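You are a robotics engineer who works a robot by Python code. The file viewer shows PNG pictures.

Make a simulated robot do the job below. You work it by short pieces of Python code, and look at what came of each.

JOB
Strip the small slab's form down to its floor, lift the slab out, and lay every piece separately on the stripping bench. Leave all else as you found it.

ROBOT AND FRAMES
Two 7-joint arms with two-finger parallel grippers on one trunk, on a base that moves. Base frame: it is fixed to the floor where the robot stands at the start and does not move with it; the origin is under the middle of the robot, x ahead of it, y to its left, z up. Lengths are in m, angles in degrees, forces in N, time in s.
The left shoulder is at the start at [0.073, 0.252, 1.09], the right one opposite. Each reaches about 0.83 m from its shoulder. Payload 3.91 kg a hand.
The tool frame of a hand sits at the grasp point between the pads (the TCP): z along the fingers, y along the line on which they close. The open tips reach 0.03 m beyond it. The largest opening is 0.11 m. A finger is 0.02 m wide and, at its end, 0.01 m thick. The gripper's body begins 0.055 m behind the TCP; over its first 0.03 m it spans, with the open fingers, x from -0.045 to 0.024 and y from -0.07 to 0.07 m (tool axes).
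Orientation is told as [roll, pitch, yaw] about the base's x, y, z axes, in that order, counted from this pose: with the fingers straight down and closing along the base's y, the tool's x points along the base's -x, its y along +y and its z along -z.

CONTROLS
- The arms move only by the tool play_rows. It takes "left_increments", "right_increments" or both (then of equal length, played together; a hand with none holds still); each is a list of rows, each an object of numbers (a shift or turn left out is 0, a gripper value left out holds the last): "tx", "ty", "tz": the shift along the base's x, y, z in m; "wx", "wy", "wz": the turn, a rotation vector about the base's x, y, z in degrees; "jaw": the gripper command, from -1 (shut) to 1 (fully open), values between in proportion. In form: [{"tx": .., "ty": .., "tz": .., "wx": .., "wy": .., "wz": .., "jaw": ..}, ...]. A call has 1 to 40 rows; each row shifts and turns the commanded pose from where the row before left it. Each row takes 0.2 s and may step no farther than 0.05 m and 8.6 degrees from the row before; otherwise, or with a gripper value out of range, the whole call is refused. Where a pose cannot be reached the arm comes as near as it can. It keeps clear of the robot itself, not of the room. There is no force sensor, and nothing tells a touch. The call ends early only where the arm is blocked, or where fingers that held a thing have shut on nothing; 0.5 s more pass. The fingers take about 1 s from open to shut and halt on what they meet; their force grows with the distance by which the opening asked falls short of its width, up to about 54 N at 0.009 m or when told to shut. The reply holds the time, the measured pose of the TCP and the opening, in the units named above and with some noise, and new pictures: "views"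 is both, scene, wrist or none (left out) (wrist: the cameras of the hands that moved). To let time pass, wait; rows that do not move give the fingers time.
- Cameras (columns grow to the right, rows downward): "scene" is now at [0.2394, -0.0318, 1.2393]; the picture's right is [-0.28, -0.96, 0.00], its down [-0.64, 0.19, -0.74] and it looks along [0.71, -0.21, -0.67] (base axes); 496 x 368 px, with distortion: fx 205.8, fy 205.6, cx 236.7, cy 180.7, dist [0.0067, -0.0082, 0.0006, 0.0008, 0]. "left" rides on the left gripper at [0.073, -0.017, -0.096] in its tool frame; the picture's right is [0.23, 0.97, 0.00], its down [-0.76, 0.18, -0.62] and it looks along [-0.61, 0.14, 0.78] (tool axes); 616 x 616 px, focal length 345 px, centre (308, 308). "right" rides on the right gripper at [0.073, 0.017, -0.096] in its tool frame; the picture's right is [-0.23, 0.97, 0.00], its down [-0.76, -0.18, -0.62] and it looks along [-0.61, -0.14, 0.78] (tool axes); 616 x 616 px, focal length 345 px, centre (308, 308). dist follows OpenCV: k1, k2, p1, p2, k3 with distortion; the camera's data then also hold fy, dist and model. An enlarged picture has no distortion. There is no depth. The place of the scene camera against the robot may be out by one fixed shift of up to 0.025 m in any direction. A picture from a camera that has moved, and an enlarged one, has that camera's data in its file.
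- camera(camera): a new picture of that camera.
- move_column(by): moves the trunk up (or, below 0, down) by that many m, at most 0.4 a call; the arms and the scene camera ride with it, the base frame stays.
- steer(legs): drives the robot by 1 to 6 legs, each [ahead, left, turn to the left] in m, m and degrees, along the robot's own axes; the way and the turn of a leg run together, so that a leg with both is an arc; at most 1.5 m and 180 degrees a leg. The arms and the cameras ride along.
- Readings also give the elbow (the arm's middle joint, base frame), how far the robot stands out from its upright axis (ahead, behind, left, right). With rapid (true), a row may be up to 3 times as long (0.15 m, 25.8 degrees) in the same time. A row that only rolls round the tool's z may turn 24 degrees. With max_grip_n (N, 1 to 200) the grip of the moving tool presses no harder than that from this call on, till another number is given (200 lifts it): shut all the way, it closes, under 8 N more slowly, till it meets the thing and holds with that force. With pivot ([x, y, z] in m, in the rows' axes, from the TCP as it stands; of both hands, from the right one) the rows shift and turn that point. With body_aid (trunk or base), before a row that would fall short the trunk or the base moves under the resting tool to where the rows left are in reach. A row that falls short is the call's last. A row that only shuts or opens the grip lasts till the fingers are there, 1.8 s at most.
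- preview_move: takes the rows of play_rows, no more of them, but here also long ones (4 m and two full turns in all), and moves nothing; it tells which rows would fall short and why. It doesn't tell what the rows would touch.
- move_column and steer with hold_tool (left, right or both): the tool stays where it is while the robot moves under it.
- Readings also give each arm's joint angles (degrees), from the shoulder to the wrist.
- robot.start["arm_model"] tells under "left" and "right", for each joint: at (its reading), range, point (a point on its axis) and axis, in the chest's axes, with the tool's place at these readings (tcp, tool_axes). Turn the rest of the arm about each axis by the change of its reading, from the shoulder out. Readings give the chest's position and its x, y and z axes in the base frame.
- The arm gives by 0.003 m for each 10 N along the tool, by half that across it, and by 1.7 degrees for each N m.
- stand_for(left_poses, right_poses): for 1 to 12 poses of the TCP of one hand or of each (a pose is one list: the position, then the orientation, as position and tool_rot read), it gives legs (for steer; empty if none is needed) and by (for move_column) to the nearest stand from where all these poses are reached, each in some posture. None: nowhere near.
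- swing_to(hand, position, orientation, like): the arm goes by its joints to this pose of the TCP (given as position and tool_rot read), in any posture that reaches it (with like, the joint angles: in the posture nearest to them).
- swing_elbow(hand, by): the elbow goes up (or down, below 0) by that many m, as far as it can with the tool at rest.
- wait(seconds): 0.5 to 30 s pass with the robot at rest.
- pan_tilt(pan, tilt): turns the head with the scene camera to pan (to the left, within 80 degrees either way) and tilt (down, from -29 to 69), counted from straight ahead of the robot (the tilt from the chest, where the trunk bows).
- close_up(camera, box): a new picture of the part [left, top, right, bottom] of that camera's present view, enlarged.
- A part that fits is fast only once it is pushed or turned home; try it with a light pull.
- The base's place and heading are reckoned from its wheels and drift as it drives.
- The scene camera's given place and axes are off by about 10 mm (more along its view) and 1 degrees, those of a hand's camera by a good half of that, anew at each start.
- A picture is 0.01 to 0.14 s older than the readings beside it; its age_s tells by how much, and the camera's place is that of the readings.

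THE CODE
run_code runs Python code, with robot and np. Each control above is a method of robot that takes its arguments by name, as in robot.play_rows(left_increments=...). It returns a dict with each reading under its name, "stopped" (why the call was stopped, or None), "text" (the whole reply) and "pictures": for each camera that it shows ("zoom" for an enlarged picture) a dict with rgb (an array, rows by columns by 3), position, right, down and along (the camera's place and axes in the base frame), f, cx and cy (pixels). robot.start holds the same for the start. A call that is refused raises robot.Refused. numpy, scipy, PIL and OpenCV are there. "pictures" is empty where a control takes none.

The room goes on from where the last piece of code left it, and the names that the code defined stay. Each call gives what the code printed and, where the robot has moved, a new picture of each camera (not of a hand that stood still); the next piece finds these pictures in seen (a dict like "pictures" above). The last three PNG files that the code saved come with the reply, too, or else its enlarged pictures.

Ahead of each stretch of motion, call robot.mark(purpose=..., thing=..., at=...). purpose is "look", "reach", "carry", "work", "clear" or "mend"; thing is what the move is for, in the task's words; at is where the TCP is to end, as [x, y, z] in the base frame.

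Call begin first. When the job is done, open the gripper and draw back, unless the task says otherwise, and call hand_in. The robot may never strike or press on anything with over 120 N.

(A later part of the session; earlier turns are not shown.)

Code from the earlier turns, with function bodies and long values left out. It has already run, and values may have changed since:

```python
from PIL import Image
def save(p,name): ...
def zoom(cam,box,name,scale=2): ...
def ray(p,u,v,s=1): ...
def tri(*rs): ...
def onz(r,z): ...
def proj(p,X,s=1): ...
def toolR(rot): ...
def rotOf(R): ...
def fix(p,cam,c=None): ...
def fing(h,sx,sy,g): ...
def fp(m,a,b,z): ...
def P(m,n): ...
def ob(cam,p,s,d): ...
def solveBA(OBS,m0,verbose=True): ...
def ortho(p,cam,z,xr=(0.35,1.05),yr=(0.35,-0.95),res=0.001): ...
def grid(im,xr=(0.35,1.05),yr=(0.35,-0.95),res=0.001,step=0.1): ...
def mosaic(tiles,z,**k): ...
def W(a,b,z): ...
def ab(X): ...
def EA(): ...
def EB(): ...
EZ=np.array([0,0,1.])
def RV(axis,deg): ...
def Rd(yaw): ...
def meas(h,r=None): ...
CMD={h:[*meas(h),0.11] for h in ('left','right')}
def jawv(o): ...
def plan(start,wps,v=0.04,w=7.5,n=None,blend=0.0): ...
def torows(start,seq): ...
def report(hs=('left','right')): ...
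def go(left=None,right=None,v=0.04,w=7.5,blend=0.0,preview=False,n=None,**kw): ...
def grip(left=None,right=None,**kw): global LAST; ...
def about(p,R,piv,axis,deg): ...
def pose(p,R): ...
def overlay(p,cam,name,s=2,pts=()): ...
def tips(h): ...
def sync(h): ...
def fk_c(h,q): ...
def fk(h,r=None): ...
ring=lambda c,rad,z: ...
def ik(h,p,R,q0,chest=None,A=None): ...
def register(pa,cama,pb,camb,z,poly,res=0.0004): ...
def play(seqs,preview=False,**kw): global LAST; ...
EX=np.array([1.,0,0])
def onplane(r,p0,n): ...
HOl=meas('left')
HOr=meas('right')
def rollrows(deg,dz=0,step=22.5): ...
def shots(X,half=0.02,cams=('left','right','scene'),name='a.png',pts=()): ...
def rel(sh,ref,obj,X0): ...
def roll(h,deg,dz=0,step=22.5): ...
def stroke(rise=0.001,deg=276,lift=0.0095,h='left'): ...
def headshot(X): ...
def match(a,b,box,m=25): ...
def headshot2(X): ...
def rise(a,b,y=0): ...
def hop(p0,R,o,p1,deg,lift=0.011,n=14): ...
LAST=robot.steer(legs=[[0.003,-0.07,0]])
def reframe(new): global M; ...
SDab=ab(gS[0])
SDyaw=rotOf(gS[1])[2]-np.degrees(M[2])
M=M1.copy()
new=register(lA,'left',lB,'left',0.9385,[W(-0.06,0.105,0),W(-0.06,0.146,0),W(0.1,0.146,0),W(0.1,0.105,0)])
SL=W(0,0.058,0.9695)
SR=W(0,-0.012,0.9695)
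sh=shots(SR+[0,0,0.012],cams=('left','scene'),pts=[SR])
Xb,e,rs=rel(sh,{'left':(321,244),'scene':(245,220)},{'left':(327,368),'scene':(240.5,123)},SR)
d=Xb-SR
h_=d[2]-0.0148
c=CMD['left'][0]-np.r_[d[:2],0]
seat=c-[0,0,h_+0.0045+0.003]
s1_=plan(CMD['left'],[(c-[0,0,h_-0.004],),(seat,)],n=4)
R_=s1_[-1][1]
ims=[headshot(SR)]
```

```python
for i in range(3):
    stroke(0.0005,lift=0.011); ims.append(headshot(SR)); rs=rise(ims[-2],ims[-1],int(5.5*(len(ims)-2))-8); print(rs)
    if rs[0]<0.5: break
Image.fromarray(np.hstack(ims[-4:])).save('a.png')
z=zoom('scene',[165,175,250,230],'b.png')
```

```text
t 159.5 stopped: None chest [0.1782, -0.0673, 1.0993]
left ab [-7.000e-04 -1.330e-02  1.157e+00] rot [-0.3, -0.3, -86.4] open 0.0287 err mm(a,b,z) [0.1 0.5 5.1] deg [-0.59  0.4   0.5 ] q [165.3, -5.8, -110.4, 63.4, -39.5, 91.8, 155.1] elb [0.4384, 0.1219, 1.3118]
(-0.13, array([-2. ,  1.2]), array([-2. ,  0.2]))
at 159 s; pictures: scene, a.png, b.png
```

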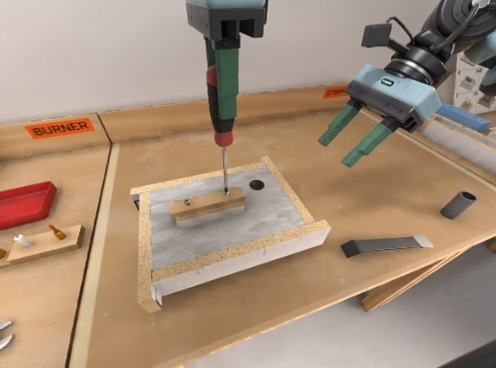

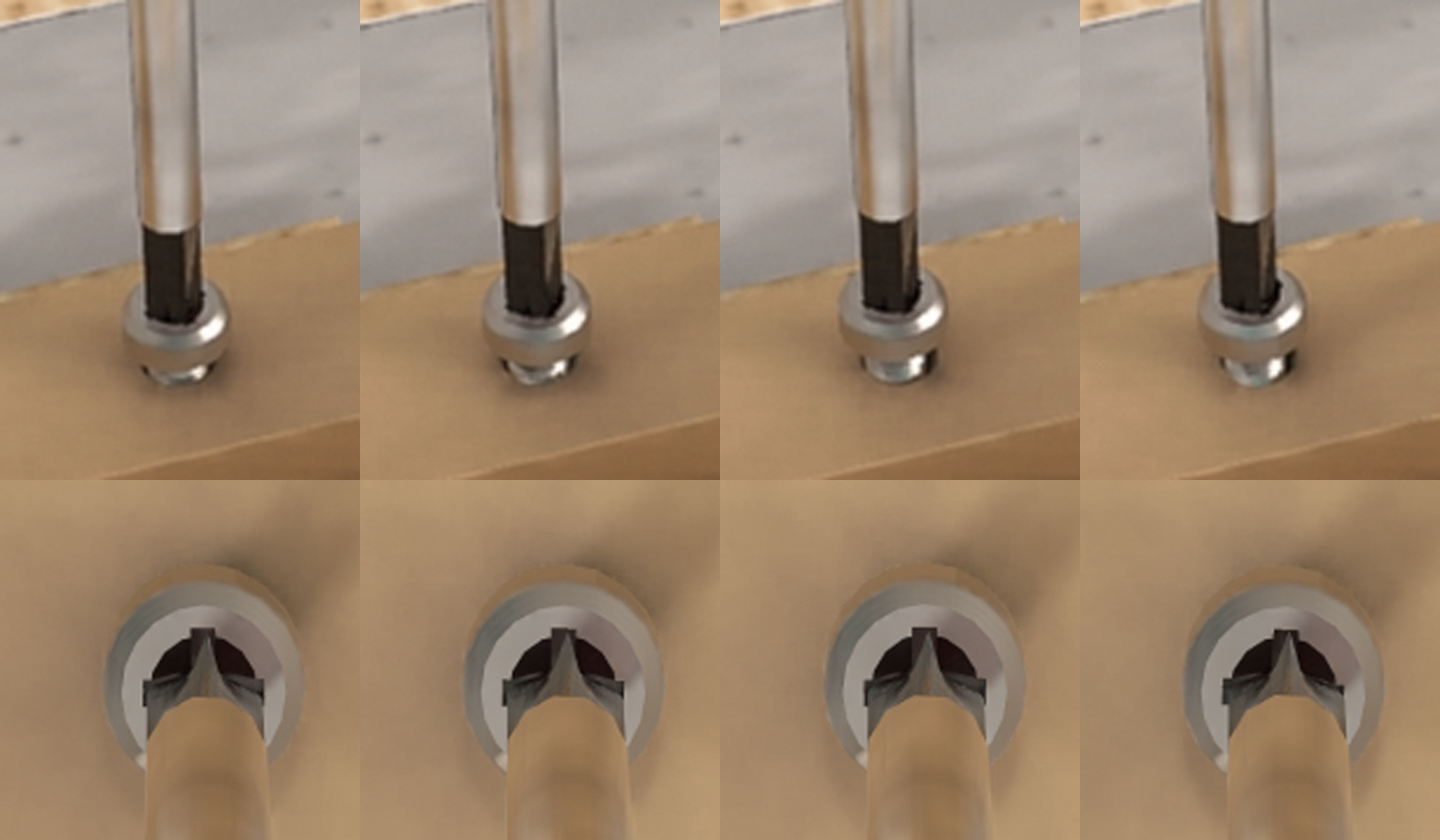

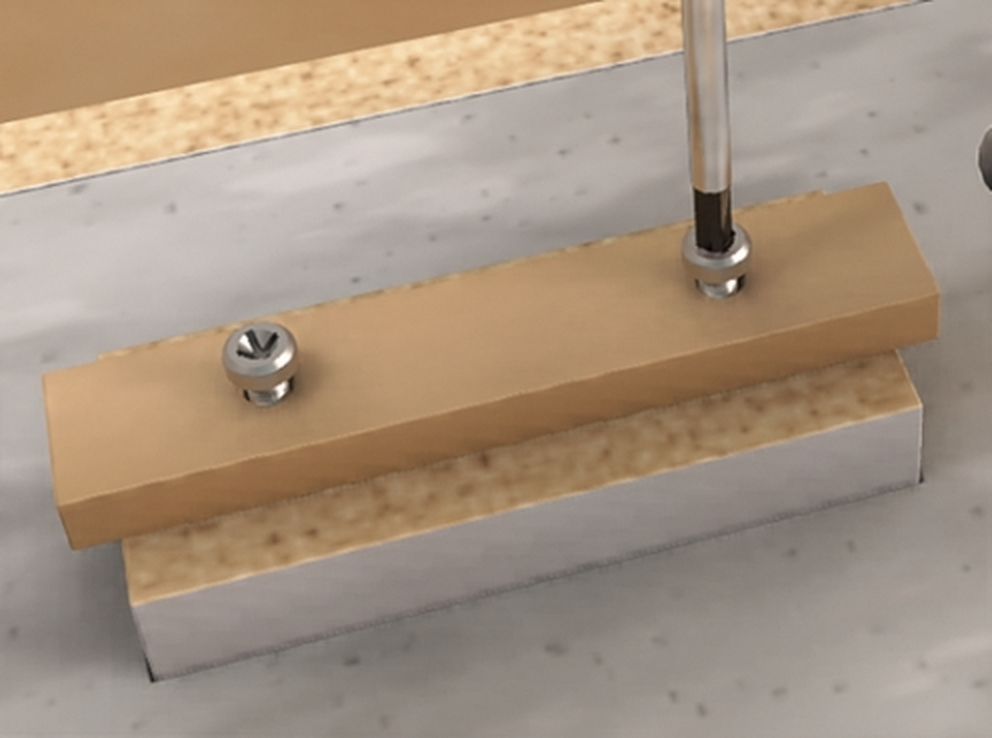

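```python
dB=np.array([0.003,-0.068,0])
robot.mark(purpose='carry',thing='screwdriver',at=(HOl[0]+dB).tolist())
p0,R0_,o=CMD['left']
seq=[[p0+[0,0,0.009],R0_,o],[p0+[0,0,0.02],R0_,o]]+[[p0+[0,0,0.02],R0_@RV([0,0,-1],-23.5*(i+1)),o] for i in range(10)]
seq+=plan(seq[-1],[(HOl[0]+dB,HOl[1])],w=8)
sr=plan(CMD['right'],[(HOr[0]+dB-0.06*HOr[1][:,2],HOr[1],0.052)],n=7)
sr=[list(CMD['right'])]*(len(seq)-10)+sr+[sr[-1]]*3
play({'left':seq,'right':sr})
sync('left'); sync('right')
pl,Rl=meas('left')
tp=pl+Rl@HOl[1].T@(HOr[0]-HOl[0]); tR=Rl@HOl[1].T@HOr[1]
robot.mark(purpose='reach',thing='screwdriver',at=tp.tolist())
go(right=[(tp,tR)],v=0.03)
```

```text
t 164.1 stopped: None chest [0.1785, -0.0671, 1.0992]
left ab [-0.0293 -0.0739  1.1072] rot [-40.8, -0.1, 0.1] open 0.0287 err mm(a,b,z) [-0.2  0.9  3.1] deg [-0.  -0.   0.2] q [126.7, 8.7, -69.2, 92.8, -80.2, 70.4, -93.2] elb [0.5244, 0.2104, 1.1343]
right ab [-0.0335 -0.1537  1.1344] rot [0.0, 44.9, -90.0] open 0.0521 err mm(a,b,z) [0.2 0.5 0.2] deg [-0.1  -0.14 -0.14] q [-28.5, 116.4, 83.4, 107.7, -39.4, 72.9, -44.3] elb [0.349, -0.6035, 1.1774]
t 165.3 stopped: None chest [0.1782, -0.0669, 1.0987]
right ab [-0.0324 -0.1102  1.0948] rot [-0.4, 45.0, -89.8] open 0.0521 err mm(a,b,z) [-0.3  0.7 -0.1] deg [-0.    0.14  0.14] q [-32.4, 119.6, 82.2, 112.8, -42.9, 64.0, -41.8] elb [0.3668, -0.5936, 1.1678]
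at 165 s; pictures: scene, right, left
```

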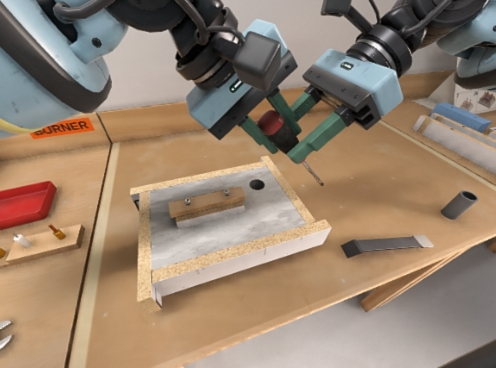

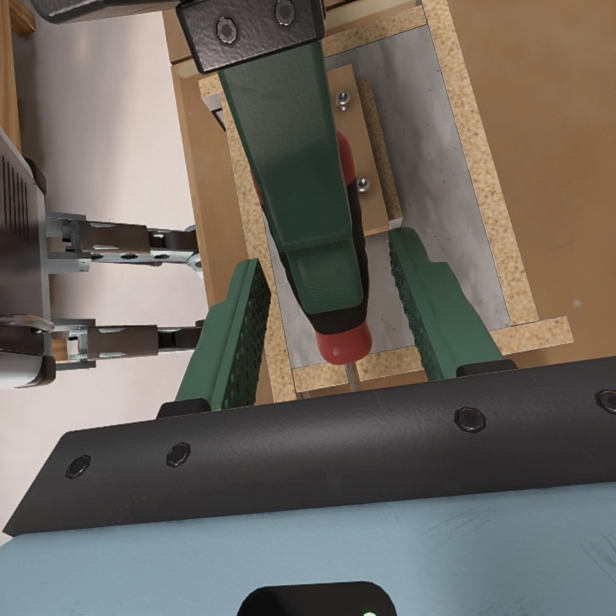

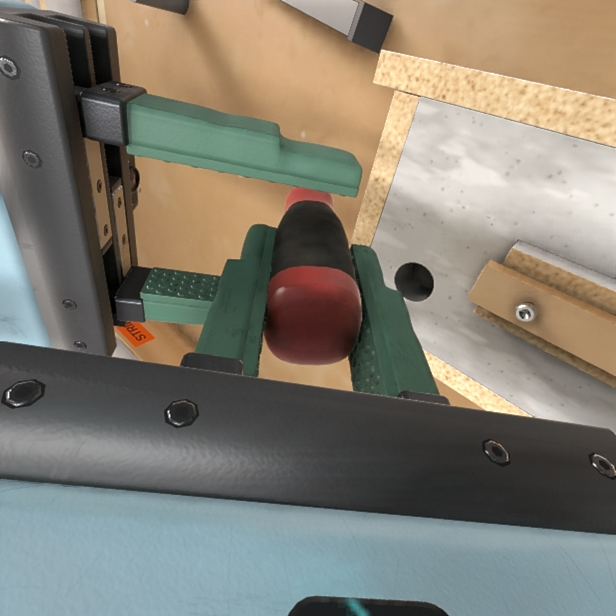

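```python
grip(right=0)
robot.mark(purpose='clear',thing='screwdriver',at=(pl-0.06*Rl[:,2]).tolist())
grip(left=0.05)
go(left=[(pl-0.06*Rl[:,2],)],v=0.04)
qS=W(*SDab); qR=Rd(SDyaw)
robot.mark(purpose='carry',thing='screwdriver',at=qS.tolist())
pk=W(0,-0.012,0.9975)
go(right=[(np.array([0.567,-0.40,1.02]),RV(EX,12)@qR),(qS+[0,0,0.03],qR)],left=[(pk+[0,0,0.03],Rd(0),0.03)],blend=0.8)
go(right=[(qS+[0,0,0.0005],qR)],v=0.015)
robot.mark(purpose='clear',thing='screwdriver',at=(qS+[0,0,0.15]).tolist())
grip(right=0.055)
overlay(robot.camera(camera='left')['pictures']['left'],'left','a.png',pts=tips('left')+[SR+[0,0,0.005],SL+[0,0,0.005]])
qn=np.array(LAST['right_joint angles'])
for X in ([0.56,-0.50,1.05],[0.52,-0.52,1.06],[0.50,-0.55,1.08],[0.48,-0.5,1.08]):
    print(X,ik('right',np.array(X),Rd(-90),qn),ik('right',np.array(X),Rd(-90),np.array([140,70,-100,110,-85,95,-60.])))
```

```text
t 166.1 stopped: None chest [0.1782, -0.067, 1.0987]
right ab [-0.0327 -0.1099  1.0947] rot [-0.3, 44.9, -89.8] open 0.0324 err mm(a,b,z) [-0.7  1.  -0.2] deg [-0.1   0.07  0.07] q [-32.3, 119.5, 82.1, 112.8, -42.9, 64.0, -41.8] elb [0.3668, -0.5936, 1.1678]
t 166.7 stopped: None chest [0.1782, -0.067, 1.0987]
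left ab [-0.0293 -0.0739  1.107 ] rot [-40.7, 0.1, 0.1] open 0.0497 err mm(a,b,z) [ 0.   0.  -0.2] deg [ 0.1  0.2 -0. ] q [126.9, 8.6, -69.2, 92.7, -80.0, 70.6, -93.2] elb [0.528, 0.2081, 1.134]
t 168.0 stopped: None chest [0.1782, -0.067, 1.0987]
left ab [-0.0285 -0.0344  1.1506] rot [-41.0, -0.1, -0.3] open 0.0497 err mm(a,b,z) [-0.8  0.3 -2. ] deg [-0.2  0.  -0.4] q [129.7, 12.9, -64.7, 93.5, -75.0, 75.7, -94.8] elb [0.5197, 0.2349, 1.1519]
t 170.5 stopped: None chest [0.1781, -0.067, 1.0988]
left ab [ 8.0000e-04 -1.1300e-02  1.0276e+00] rot [-0.1, 0.1, 2.4] open 0.0309 err mm(a,b,z) [0.8 0.7 0.1] deg [-0.1   0.1  -0.22] q [134.2, 0.5, -84.6, 79.2, -77.5, 97.9, -97.5] elb [0.518, 0.1577, 1.1706]
right ab [-0.0528 -0.3516  0.9156] rot [-0.2, 0.1, -83.8] open 0.0324 err mm(a,b,z) [-0.4 -0.3  1.4] deg [0.08 0.21 0.2 ] q [-35.1, 103.6, 65.3, 114.2, -85.2, 86.9, -59.5] elb [0.3005, -0.6364, 1.1215]
t 171.6 stopped: None chest [0.1794, -0.0672, 1.099]
right ab [-0.0526 -0.3505  0.8857] rot [-0.2, 0.0, -83.9] open 0.0324 err mm(a,b,z) [-0.2  0.8  1. ] deg [-0.02  0.2   0.1 ] q [-37.6, 104.0, 62.6, 114.2, -87.7, 82.5, -59.2] elb [0.3006, -0.6361, 1.1122]
t 172.4 stopped: None chest [0.1794, -0.0673, 1.099]
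right ab [-0.0521 -0.3508  0.8846] rot [-0.2, 0.0, -83.9] open 0.0553 err mm(a,b,z) [ 0.3  0.5 -0.1] deg [-0.02  0.2   0.1 ] q [-37.7, 104.0, 62.5, 114.2, -87.8, 82.3, -59.2] elb [0.3025, -0.6352, 1.1144]
[0.56, -0.5, 1.05] (array([-22., 105.,  72., 106., -75., 105., -60.]), np.float64(0.0), array([ 0.295, -0.632,  1.152])) (array([148.,  75., -95., 106., -77., 108., -60.]), np.float64(0.0), array([ 0.301, -0.633,  1.139]))
[0.52, -0.52, 1.06] (array([-20.,  99.,  75., 111., -75., 111., -61.]), np.float64(0.0), array([ 0.263, -0.644,  1.133])) (array([150.,  82., -93., 111., -76., 113., -61.]), np.float64(0.0), array([ 0.266, -0.644,  1.126]))
[0.5, -0.55, 1.08] (array([  0.,  96.,  59., 109., -75., 115., -66.]), np.float64(0.0), array([ 0.241, -0.648,  1.133])) (array([ 170.,   85., -110.,  109.,  -76.,  115.,  -66.]), np.float64(3.6), array([ 0.242, -0.648,  1.125]))
[0.48, -0.5, 1.08] (array([-12.,  96.,  74., 118., -70., 115., -54.]), np.float64(0.0), array([ 0.247, -0.647,  1.131])) (array([ 168.,   84., -106.,  118.,  -70.,  115.,  -54.]), np.float64(0.0), array([ 0.247, -0.647,  1.131]))
at 172 s; pictures: scene, right, left, a.png
```

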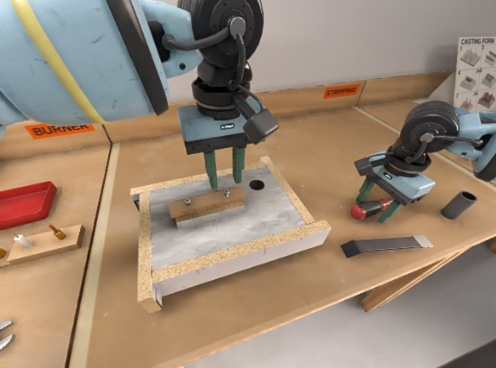

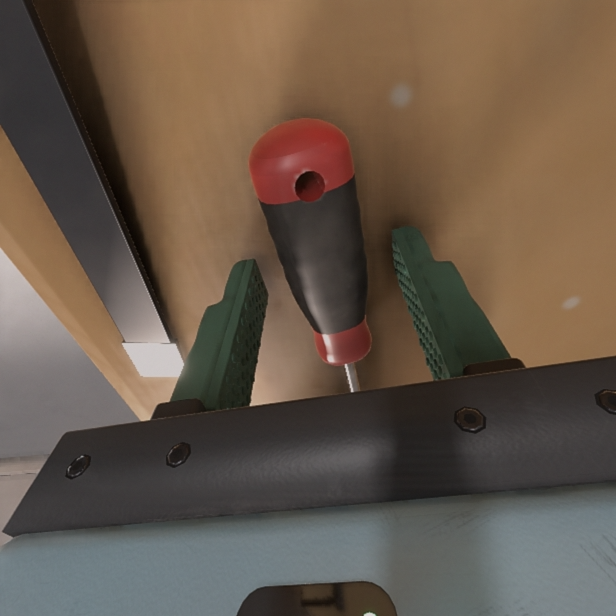

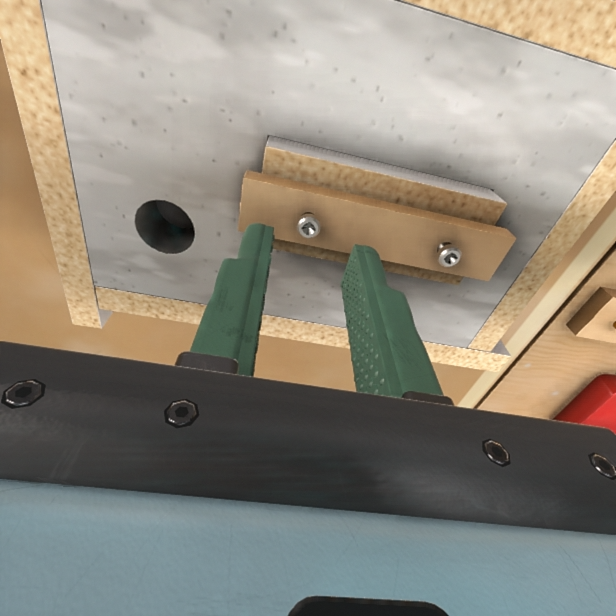

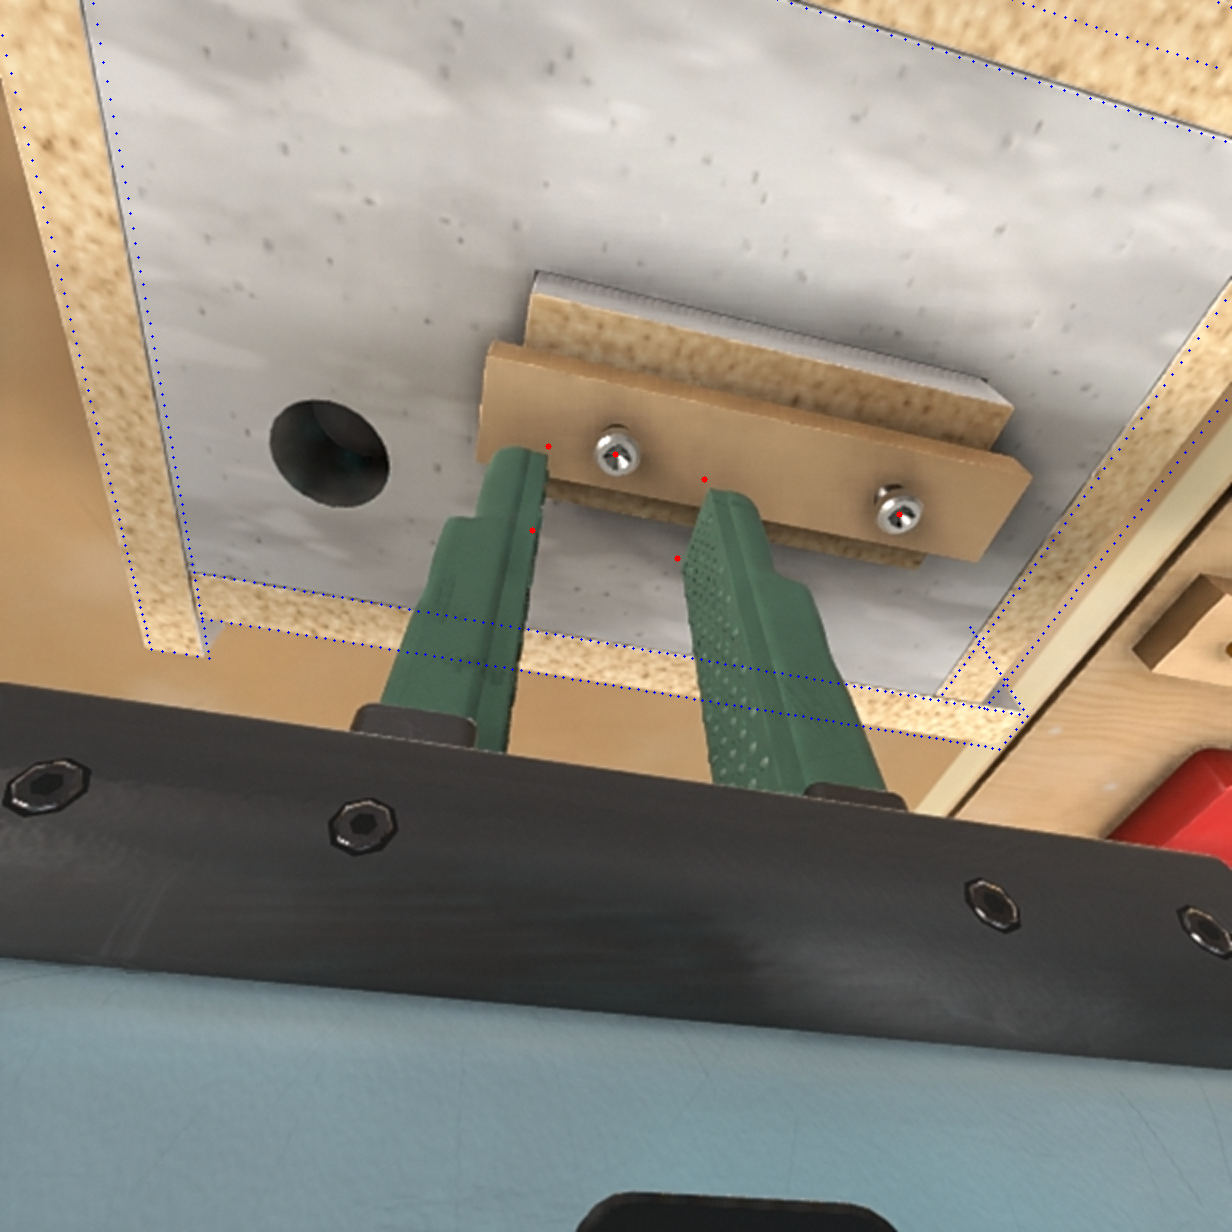

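```python
robot.mark(purpose='reach',thing='right screw of the batten',at=pk.tolist())
RP=np.array([0.53,-0.53,1.03])
go(left=[(pk,)],right=[(qS+[0,0,0.05],),(RP,Rd(-90))],blend=0.5)
grip(left=0,max_grip_n=25)
robot.mark(purpose='carry',thing='right screw of the batten',at=(pk+[0,0,0.085]).tolist())
go(left=[(pk+[0,0,0.01],)],n=2)
assert meas('left')[0][2]>pk[2]+0.006
go(left=[(pk+[0,0,0.08],)],v=0.03)
zz=zoom('scene',[175,130,285,215],'a.png')
```

```text
t 174.3 stopped: None chest [0.1793, -0.0672, 1.099]
left ab [-1.000e-04 -1.210e-02  9.974e-01] rot [-0.1, 0.0, 2.4] open 0.0309 err mm(a,b,z) [-0.1 -0.1 -0.1] deg [-0.1  -0.   -0.22] q [131.4, 0.8, -86.3, 81.0, -79.8, 95.4, -96.6] elb [0.5242, 0.1574, 1.1523]
right ab [-0.0881 -0.4017  1.0312] rot [-0.1, 0.0, -87.4] open 0.0553 err mm(a,b,z) [-1.3  0.5  1.2] deg [-0.    0.1  -0.02] q [-18.6, 97.7, 69.1, 110.3, -78.0, 106.5, -63.8] elb [0.2586, -0.6476, 1.1265]
t 175.9 stopped: None chest [0.1792, -0.0672, 1.099]
left ab [ 5.000e-04 -1.200e-02  9.974e-01] rot [0.0, 0.0, 2.4] open 0.0097 err mm(a,b,z) [ 0.5  0.  -0.1] deg [ 0.    0.   -0.22] q [131.4, 0.9, -86.3, 81.3, -79.8, 95.4, -96.5] elb [0.5224, 0.1603, 1.1524]
t 176.7 stopped: None chest [0.1795, -0.0673, 1.099]
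left ab [ 1.0000e-04 -1.1600e-02  1.0072e+00] rot [0.0, 0.0, 2.4] open 0.0097 err mm(a,b,z) [ 0.1  0.4 -0.3] deg [ 0.    0.   -0.22] q [132.1, 0.9, -85.7, 80.9, -79.3, 96.1, -96.6] elb [0.524, 0.1632, 1.1557]
t 178.1 stopped: None chest [0.1794, -0.0673, 1.099]
left ab [ 1.0000e-04 -1.3300e-02  1.0773e+00] rot [-0.1, 0.1, 2.4] open 0.0097 err mm(a,b,z) [ 0.1 -1.3 -0.2] deg [-0.1   0.1  -0.22] q [138.1, -1.1, -81.1, 74.6, -75.1, 102.4, -99.0] elb [0.5089, 0.1493, 1.1904]
at 178 s; pictures: scene, right, left, a.png
```

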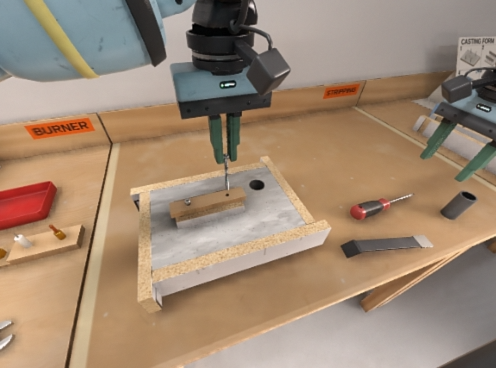

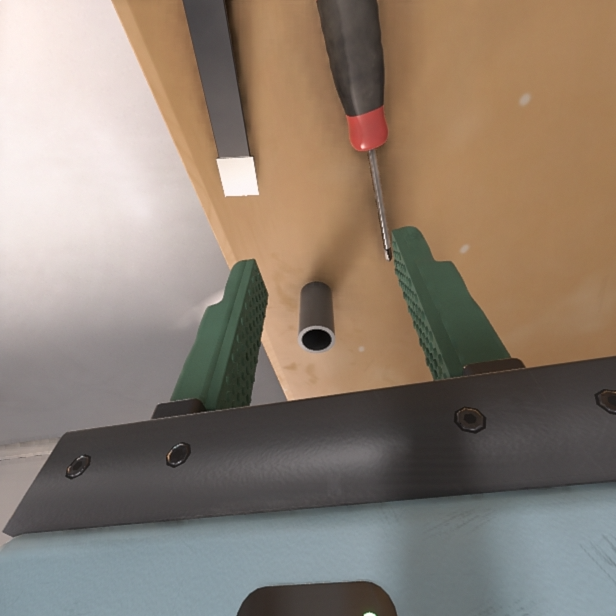

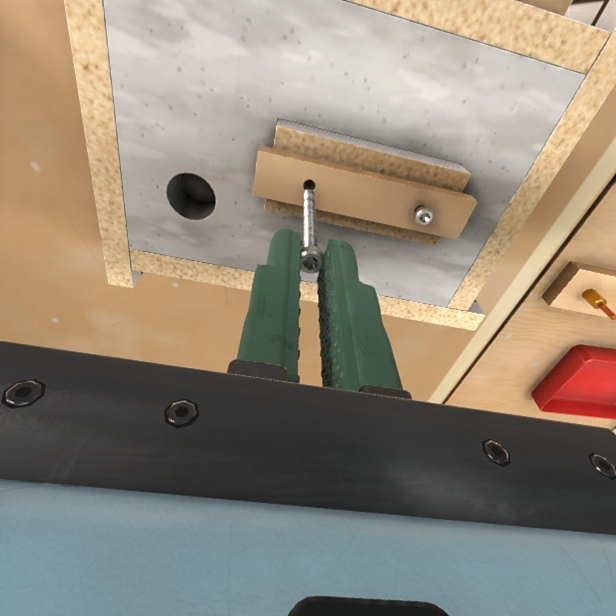

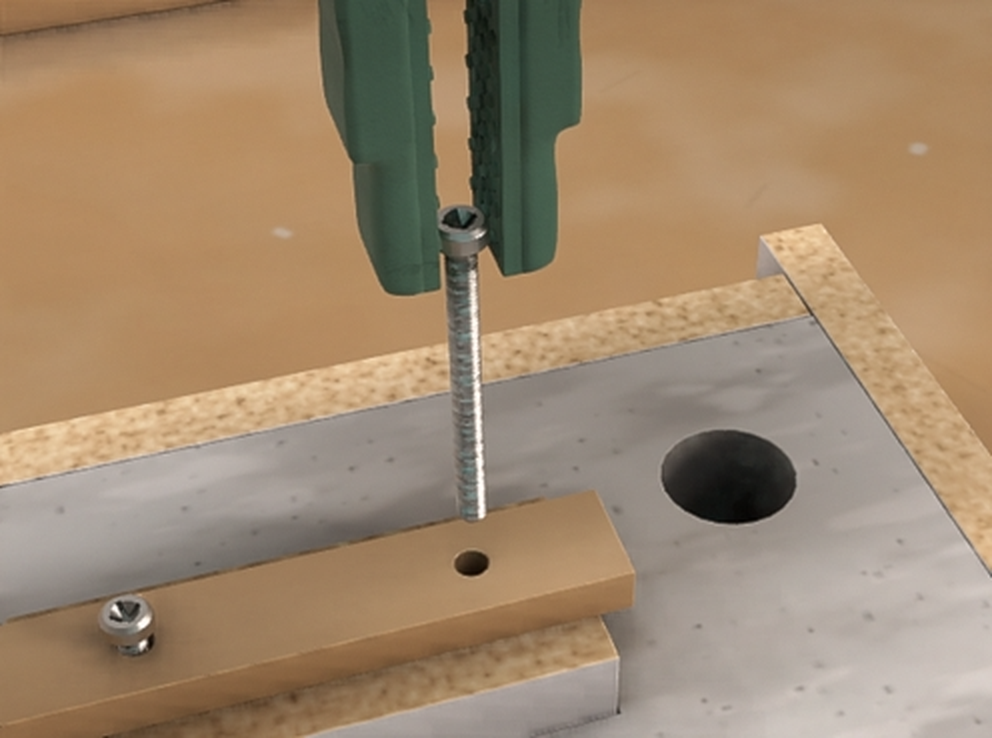

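```python
def layscrew(a,bh,preview=False):
    Ls=0.069; tip=W(a,bh-Ls,0.8525)
    def at(sa,ha,dz=0):
        R=RV(EA(),-ha)@Rd(90); head=tip+Ls*(np.sin(np.radians(sa))*EB()+np.cos(np.radians(sa))*EZ)+[0,0,dz]
        return head-0.0255*R[:,2],R
    fin=at(85.3,18)
    robot.mark(purpose='carry',thing='screw of the batten',at=fin[0].tolist())
    p,R,o=CMD['left']
    w1=[(W(a-0.03,bh-0.01,1.04),RV(EA(),-25)@Rd(60)),at(45,45,0.02)]
    w2=[at(45,45),at(58,37),at(72,27),fin]
    if preview: return go(left=w1+w2,preview=True)
    s=plan(CMD['left'],w1,blend=1); s+=plan(s[-1],w2,v=0.014,w=6)
    play({'left':s})
    return fin
layscrew(0.18,0.195,True)
fin=layscrew(0.18,0.195)
sh=shots(W(0.18,0.165,0.86),half=0.05,cams=('left','scene'))
```

```text
every row is in reach
t 183.5 stopped: None chest [0.1788, -0.0682, 1.0977]
left ab [0.181  0.2022 0.881 ] rot [-0.2, 18.0, 92.5] open 0.0097 err mm(a,b,z) [ 1.  -0.4 -1.4] deg [ 0.01 -0.19 -0.06] q [117.5, 27.0, -89.0, 65.0, -78.5, 76.8, -51.2] elb [0.5071, 0.3077, 1.0734]
at 183 s; pictures: scene, left, a.png
```

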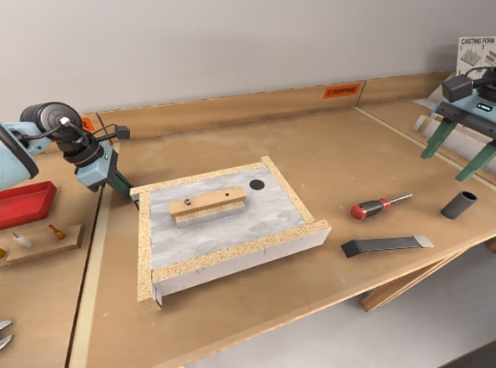

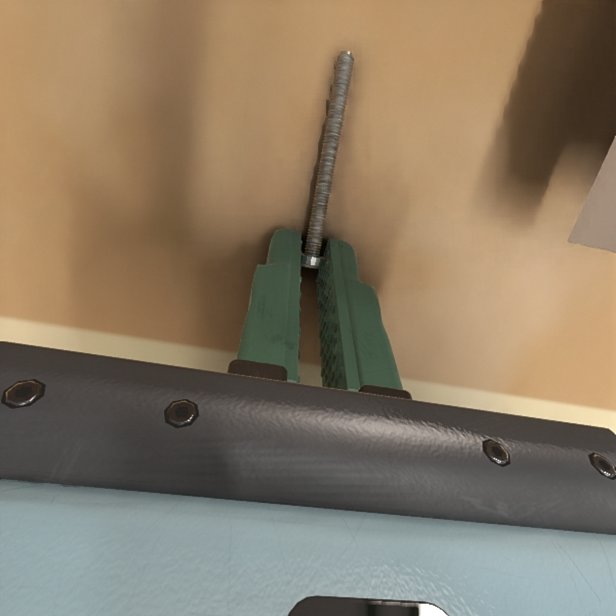

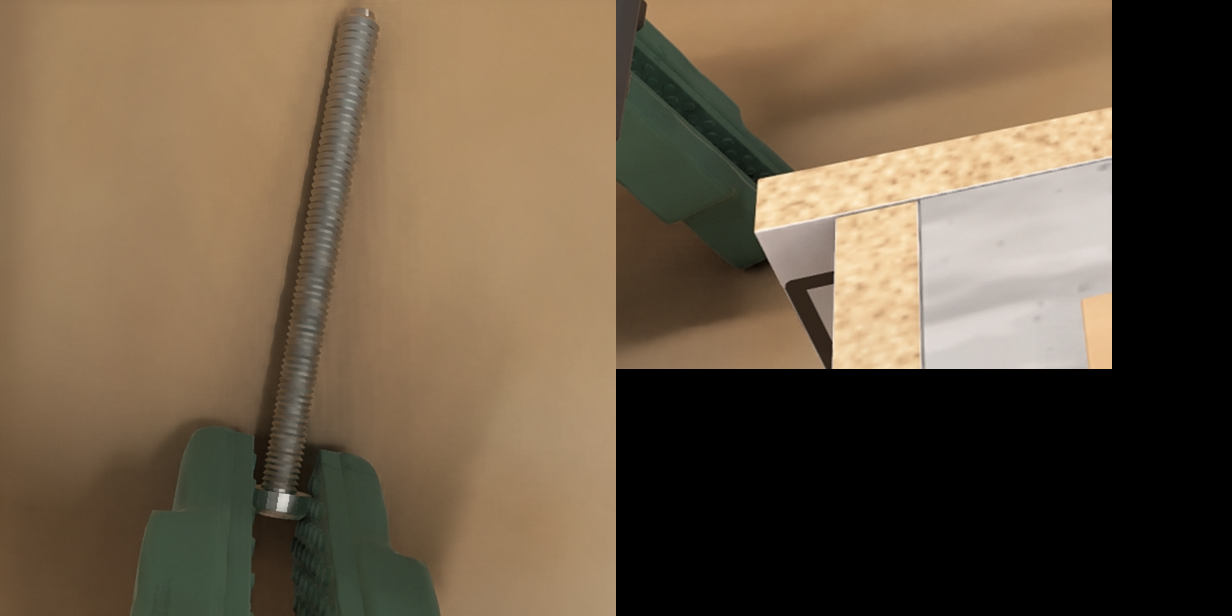

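```python
robot.mark(purpose='clear',thing='screw of the batten',at=(fin[0]+[0,0,0.1]).tolist())
grip(left=0.018)
save(robot.camera(camera='left')['pictures']['left'],'b.png')
pk=W(0,0.058,0.9975)
robot.mark(purpose='reach',thing='left screw of the batten',at=pk.tolist())
go(left=[(fin[0]+[0,0,0.03],None,0.018),(W(0.15,0.18,1.0),Rd(90),0.028),(pk+[0,0,0.03],Rd(90),0.028)],blend=0.6)
overlay(robot.camera(camera='left')['pictures']['left'],'left','a.png',pts=tips('left')+[SL+[0,0,0.005]])
```

```text
t 184.0 stopped: None chest [0.1789, -0.0683, 1.0977]
left ab [0.181  0.2022 0.8811] rot [-0.2, 18.0, 92.5] open 0.0174 err mm(a,b,z) [ 1.  -0.4 -1.3] deg [ 0.01 -0.19 -0.06] q [117.5, 27.0, -89.0, 65.1, -78.5, 76.8, -51.2] elb [0.5035, 0.3096, 1.0728]
t 186.6 stopped: None chest [0.1801, -0.0674, 1.0992]
left ab [6.0000e-04 5.7200e-02 1.0254e+00] rot [-0.4, 0.2, 92.2] open 0.0285 err mm(a,b,z) [ 0.6 -0.8 -2.1] deg [-0.18 -0.41 -0.42] q [137.0, 12.7, -88.4, 91.7, -74.0, 94.4, -8.0] elb [0.5133, 0.227, 1.1823]
at 187 s; pictures: scene, left, b.png, a.png
```

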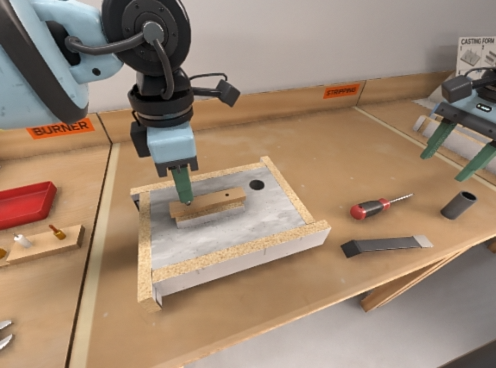

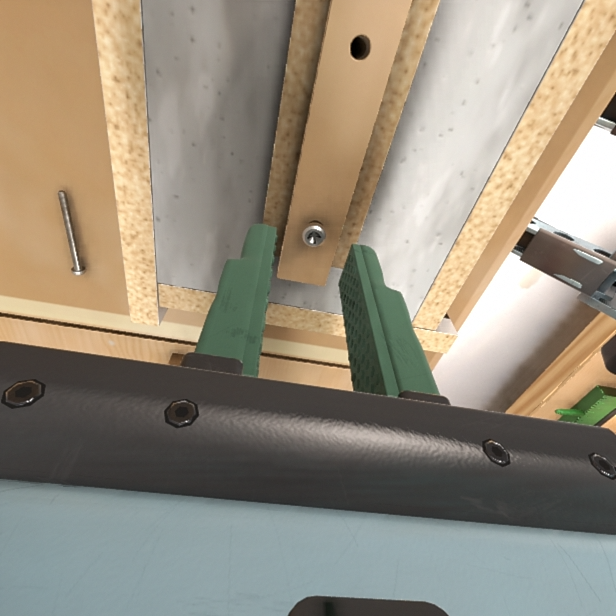

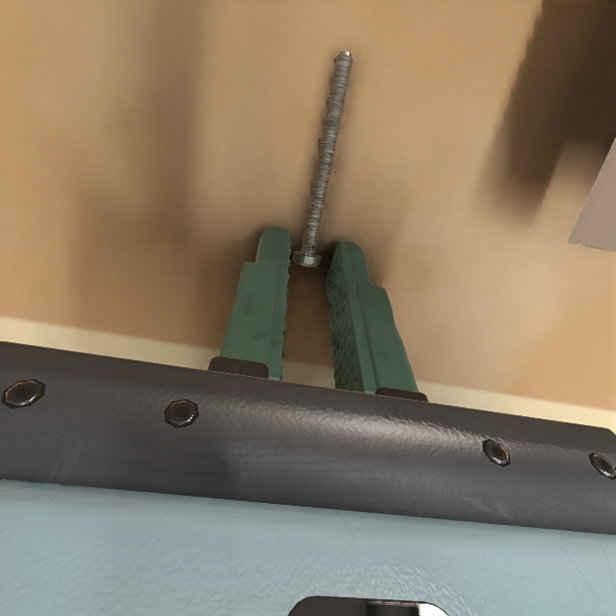

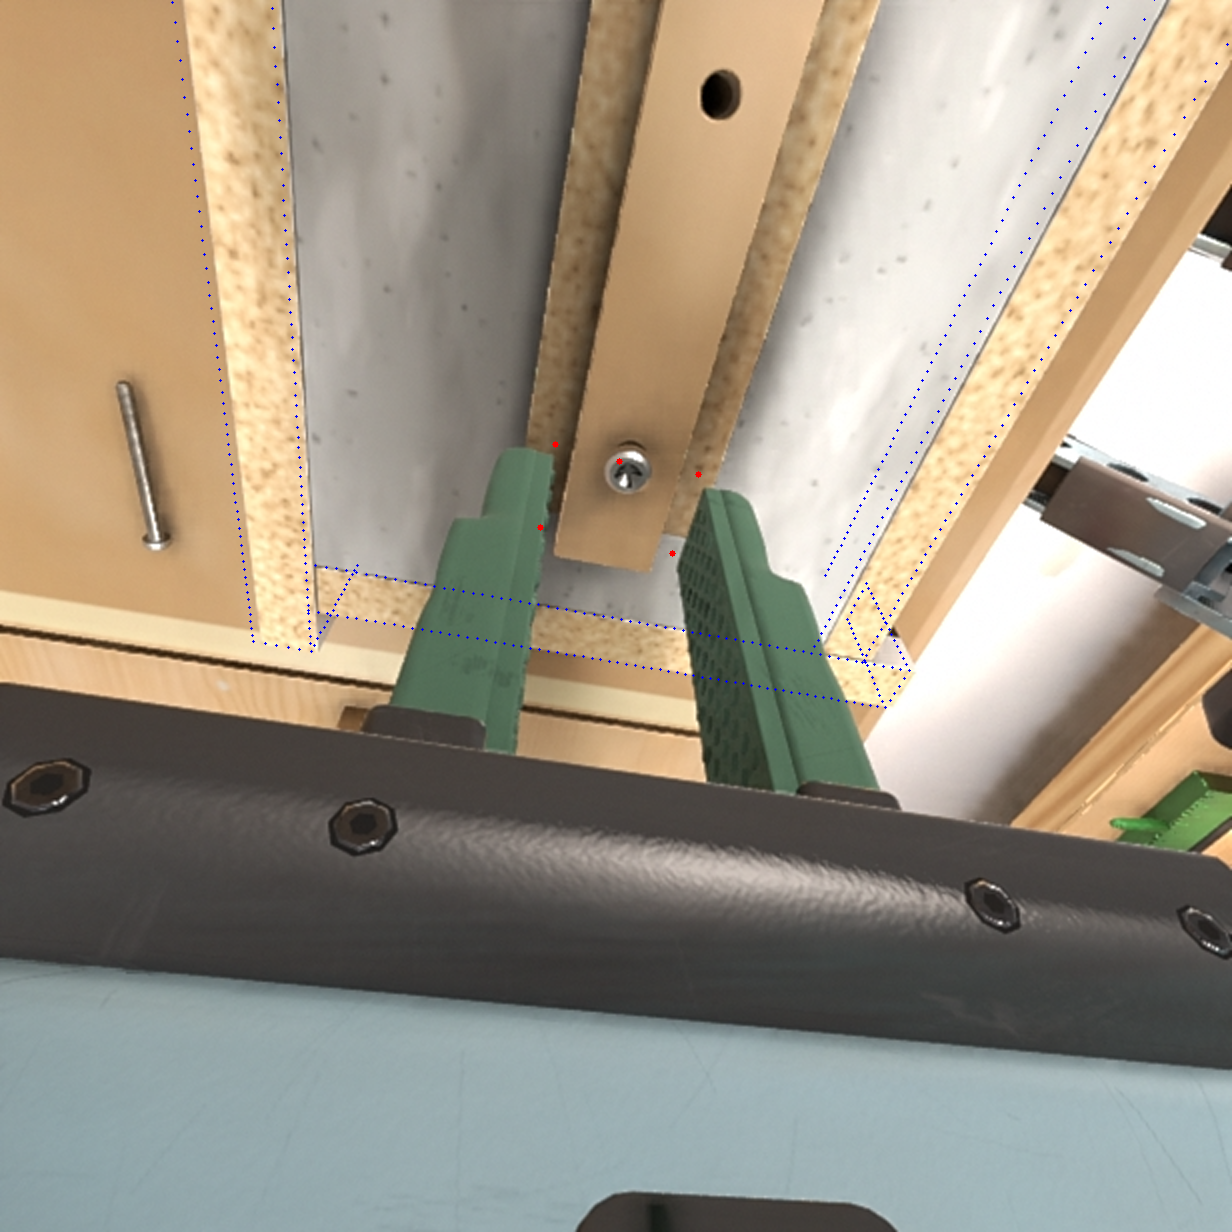

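```python
q=fix(seen['left'],'left'); print(ab(onz(ray(q,78,271),0.855)),ab(onz(ray(q,61,191),0.853)))
go(left=[(pk+[0,0,0.001],)],v=0.025)
grip(left=0,max_grip_n=25)
robot.mark(purpose='carry',thing='left screw of the batten',at=(pk+[0,0,0.085]).tolist())
go(left=[(pk+[0,0,0.011],)],n=2)
assert meas('left')[0][2]>pk[2]+0.006
def layscrew2(a,bh):
    Ls=0.069; tip=W(a,bh-Ls,0.8525)
    def at(sa,ha,dz=0):
        R=RV(EA(),-ha)@Rd(90); head=tip+Ls*(np.sin(np.radians(sa))*EB()+np.cos(np.radians(sa))*EZ)+[0,0,dz]
        return head-0.0255*R[:,2],R
    fin=at(85.3,18,0.0005)
    robot.mark(purpose='carry',thing='left screw of the batten',at=fin[0].tolist())
    s=plan(CMD['left'],[(pk+[0,0,0.085],),(W(a-0.03,bh+0.01,1.03),RV(EA(),-30)@Rd(90)),at(45,45,0.02)],blend=0.3,v=0.035)
    s+=plan(s[-1],[at(45,45),at(58,37),at(72,27),fin],v=0.014,w=6)
    play({'left':s}); return fin
fin=layscrew2(0.18,0.08)
sh=shots(W(0.18,0.05,0.86),half=0.05,cams=('left','scene'))
```

```text
[0.1809 0.1965 0.855 ] [0.1821 0.1238 0.853 ]
t 187.8 stopped: None chest [0.1784, -0.0672, 1.0973]
left ab [0.     0.0575 0.9988] rot [-0.3, 0.2, 92.2] open 0.0289 err mm(a,b,z) [ 0.  -0.5  0.3] deg [-0.19 -0.31 -0.42] q [135.4, 13.1, -90.9, 93.5, -75.6, 91.4, -7.5] elb [0.5172, 0.2309, 1.1712]
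t 189.1 stopped: None chest [0.1782, -0.0673, 1.0985]
left ab [-0.0026  0.0572  0.9982] rot [0.3, 0.1, 92.4] open 0.0098 err mm(a,b,z) [-2.6 -0.8 -0.3] deg [-0.11  0.3  -0.22] q [135.3, 13.1, -90.8, 93.4, -75.2, 91.6, -7.2] elb [0.515, 0.2315, 1.1752]
t 189.8 stopped: None chest [0.1782, -0.0673, 1.0978]
left ab [-3.0000e-04  5.8500e-02  1.0058e+00] rot [0.2, 0.2, 92.4] open 0.0097 err mm(a,b,z) [-0.3  0.5 -2.7] deg [-0.21  0.19 -0.22] q [135.9, 13.2, -90.2, 93.1, -74.7, 92.2, -7.4] elb [0.5152, 0.2321, 1.1773]
t 194.3 stopped: None chest [0.1784, -0.0673, 1.0975]
left ab [0.1816 0.0887 0.8826] rot [-0.2, 18.1, 92.4] open 0.0097 err mm(a,b,z) [ 1.6  1.  -0.3] deg [-0.09 -0.19 -0.16] q [116.9, 11.0, -87.3, 54.5, -81.4, 76.6, -45.8] elb [0.5268, 0.2216, 1.0688]
at 194 s; pictures: scene, left, a.png
```

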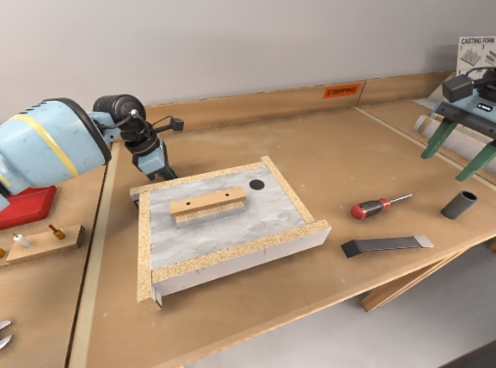

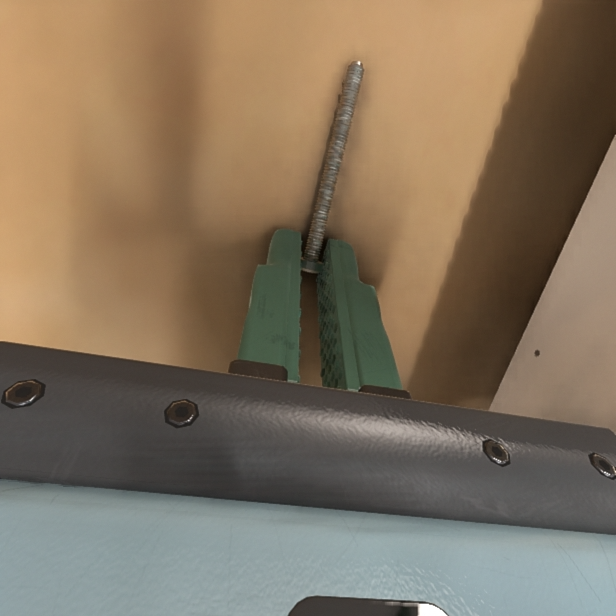

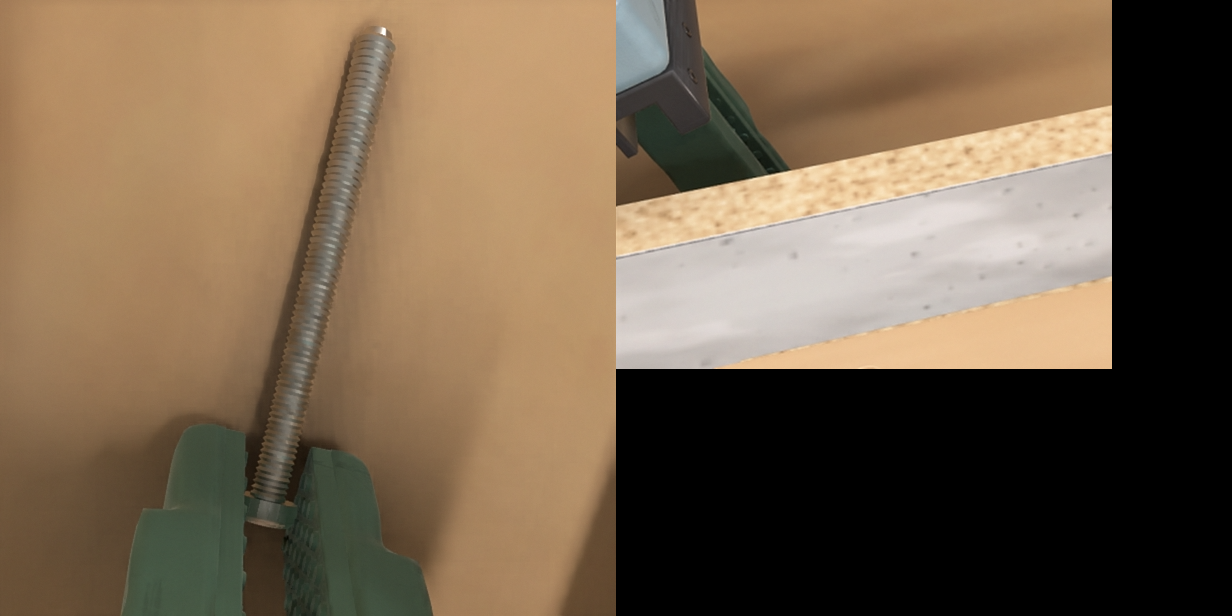

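```python
robot.mark(purpose='clear',thing='left screw of the batten',at=(fin[0]+[0,0,0.1]).tolist())
grip(left=0.018)
pb=W(-0.001,0.023,0.9875)
robot.mark(purpose='reach',thing='batten of the form',at=pb.tolist())
go(left=[(fin[0]+[0,0,0.03],None,0.018),(W(0.16,0.08,1.0),Rd(90),0.04),(pb+[0,0,0.03],Rd(90),0.042)],blend=0.6,max_grip_n=200)
overlay(robot.camera(camera='left')['pictures']['left'],'left','a.png',pts=tips('left')+[W(a,b,0.965) for a in (-.0125,.0125) for b in (0.023,0.088)])
z=zoom('scene',[160,170,270,240],'b.png')
```

```text
t 194.9 stopped: None chest [0.1784, -0.0673, 1.0975]
left ab [0.1815 0.0888 0.8823] rot [-0.2, 18.2, 92.4] open 0.0177 err mm(a,b,z) [ 1.5  1.1 -0.6] deg [-0.19 -0.2  -0.16] q [116.8, 11.1, -87.2, 54.6, -81.4, 76.5, -45.8] elb [0.5276, 0.2209, 1.068]
t 197.3 stopped: None chest [0.1783, -0.0673, 1.0977]
left ab [1.0000e-03 2.1200e-02 1.0181e+00] rot [0.0, 0.2, 92.5] open 0.0407 err mm(a,b,z) [ 2.  -1.8  0.6] deg [-0.2  -0.01 -0.12] q [135.3, 6.9, -87.7, 86.5, -75.6, 94.6, -7.1] elb [0.5203, 0.1945, 1.1754]
at 197 s; pictures: scene, left, a.png, b.png
```

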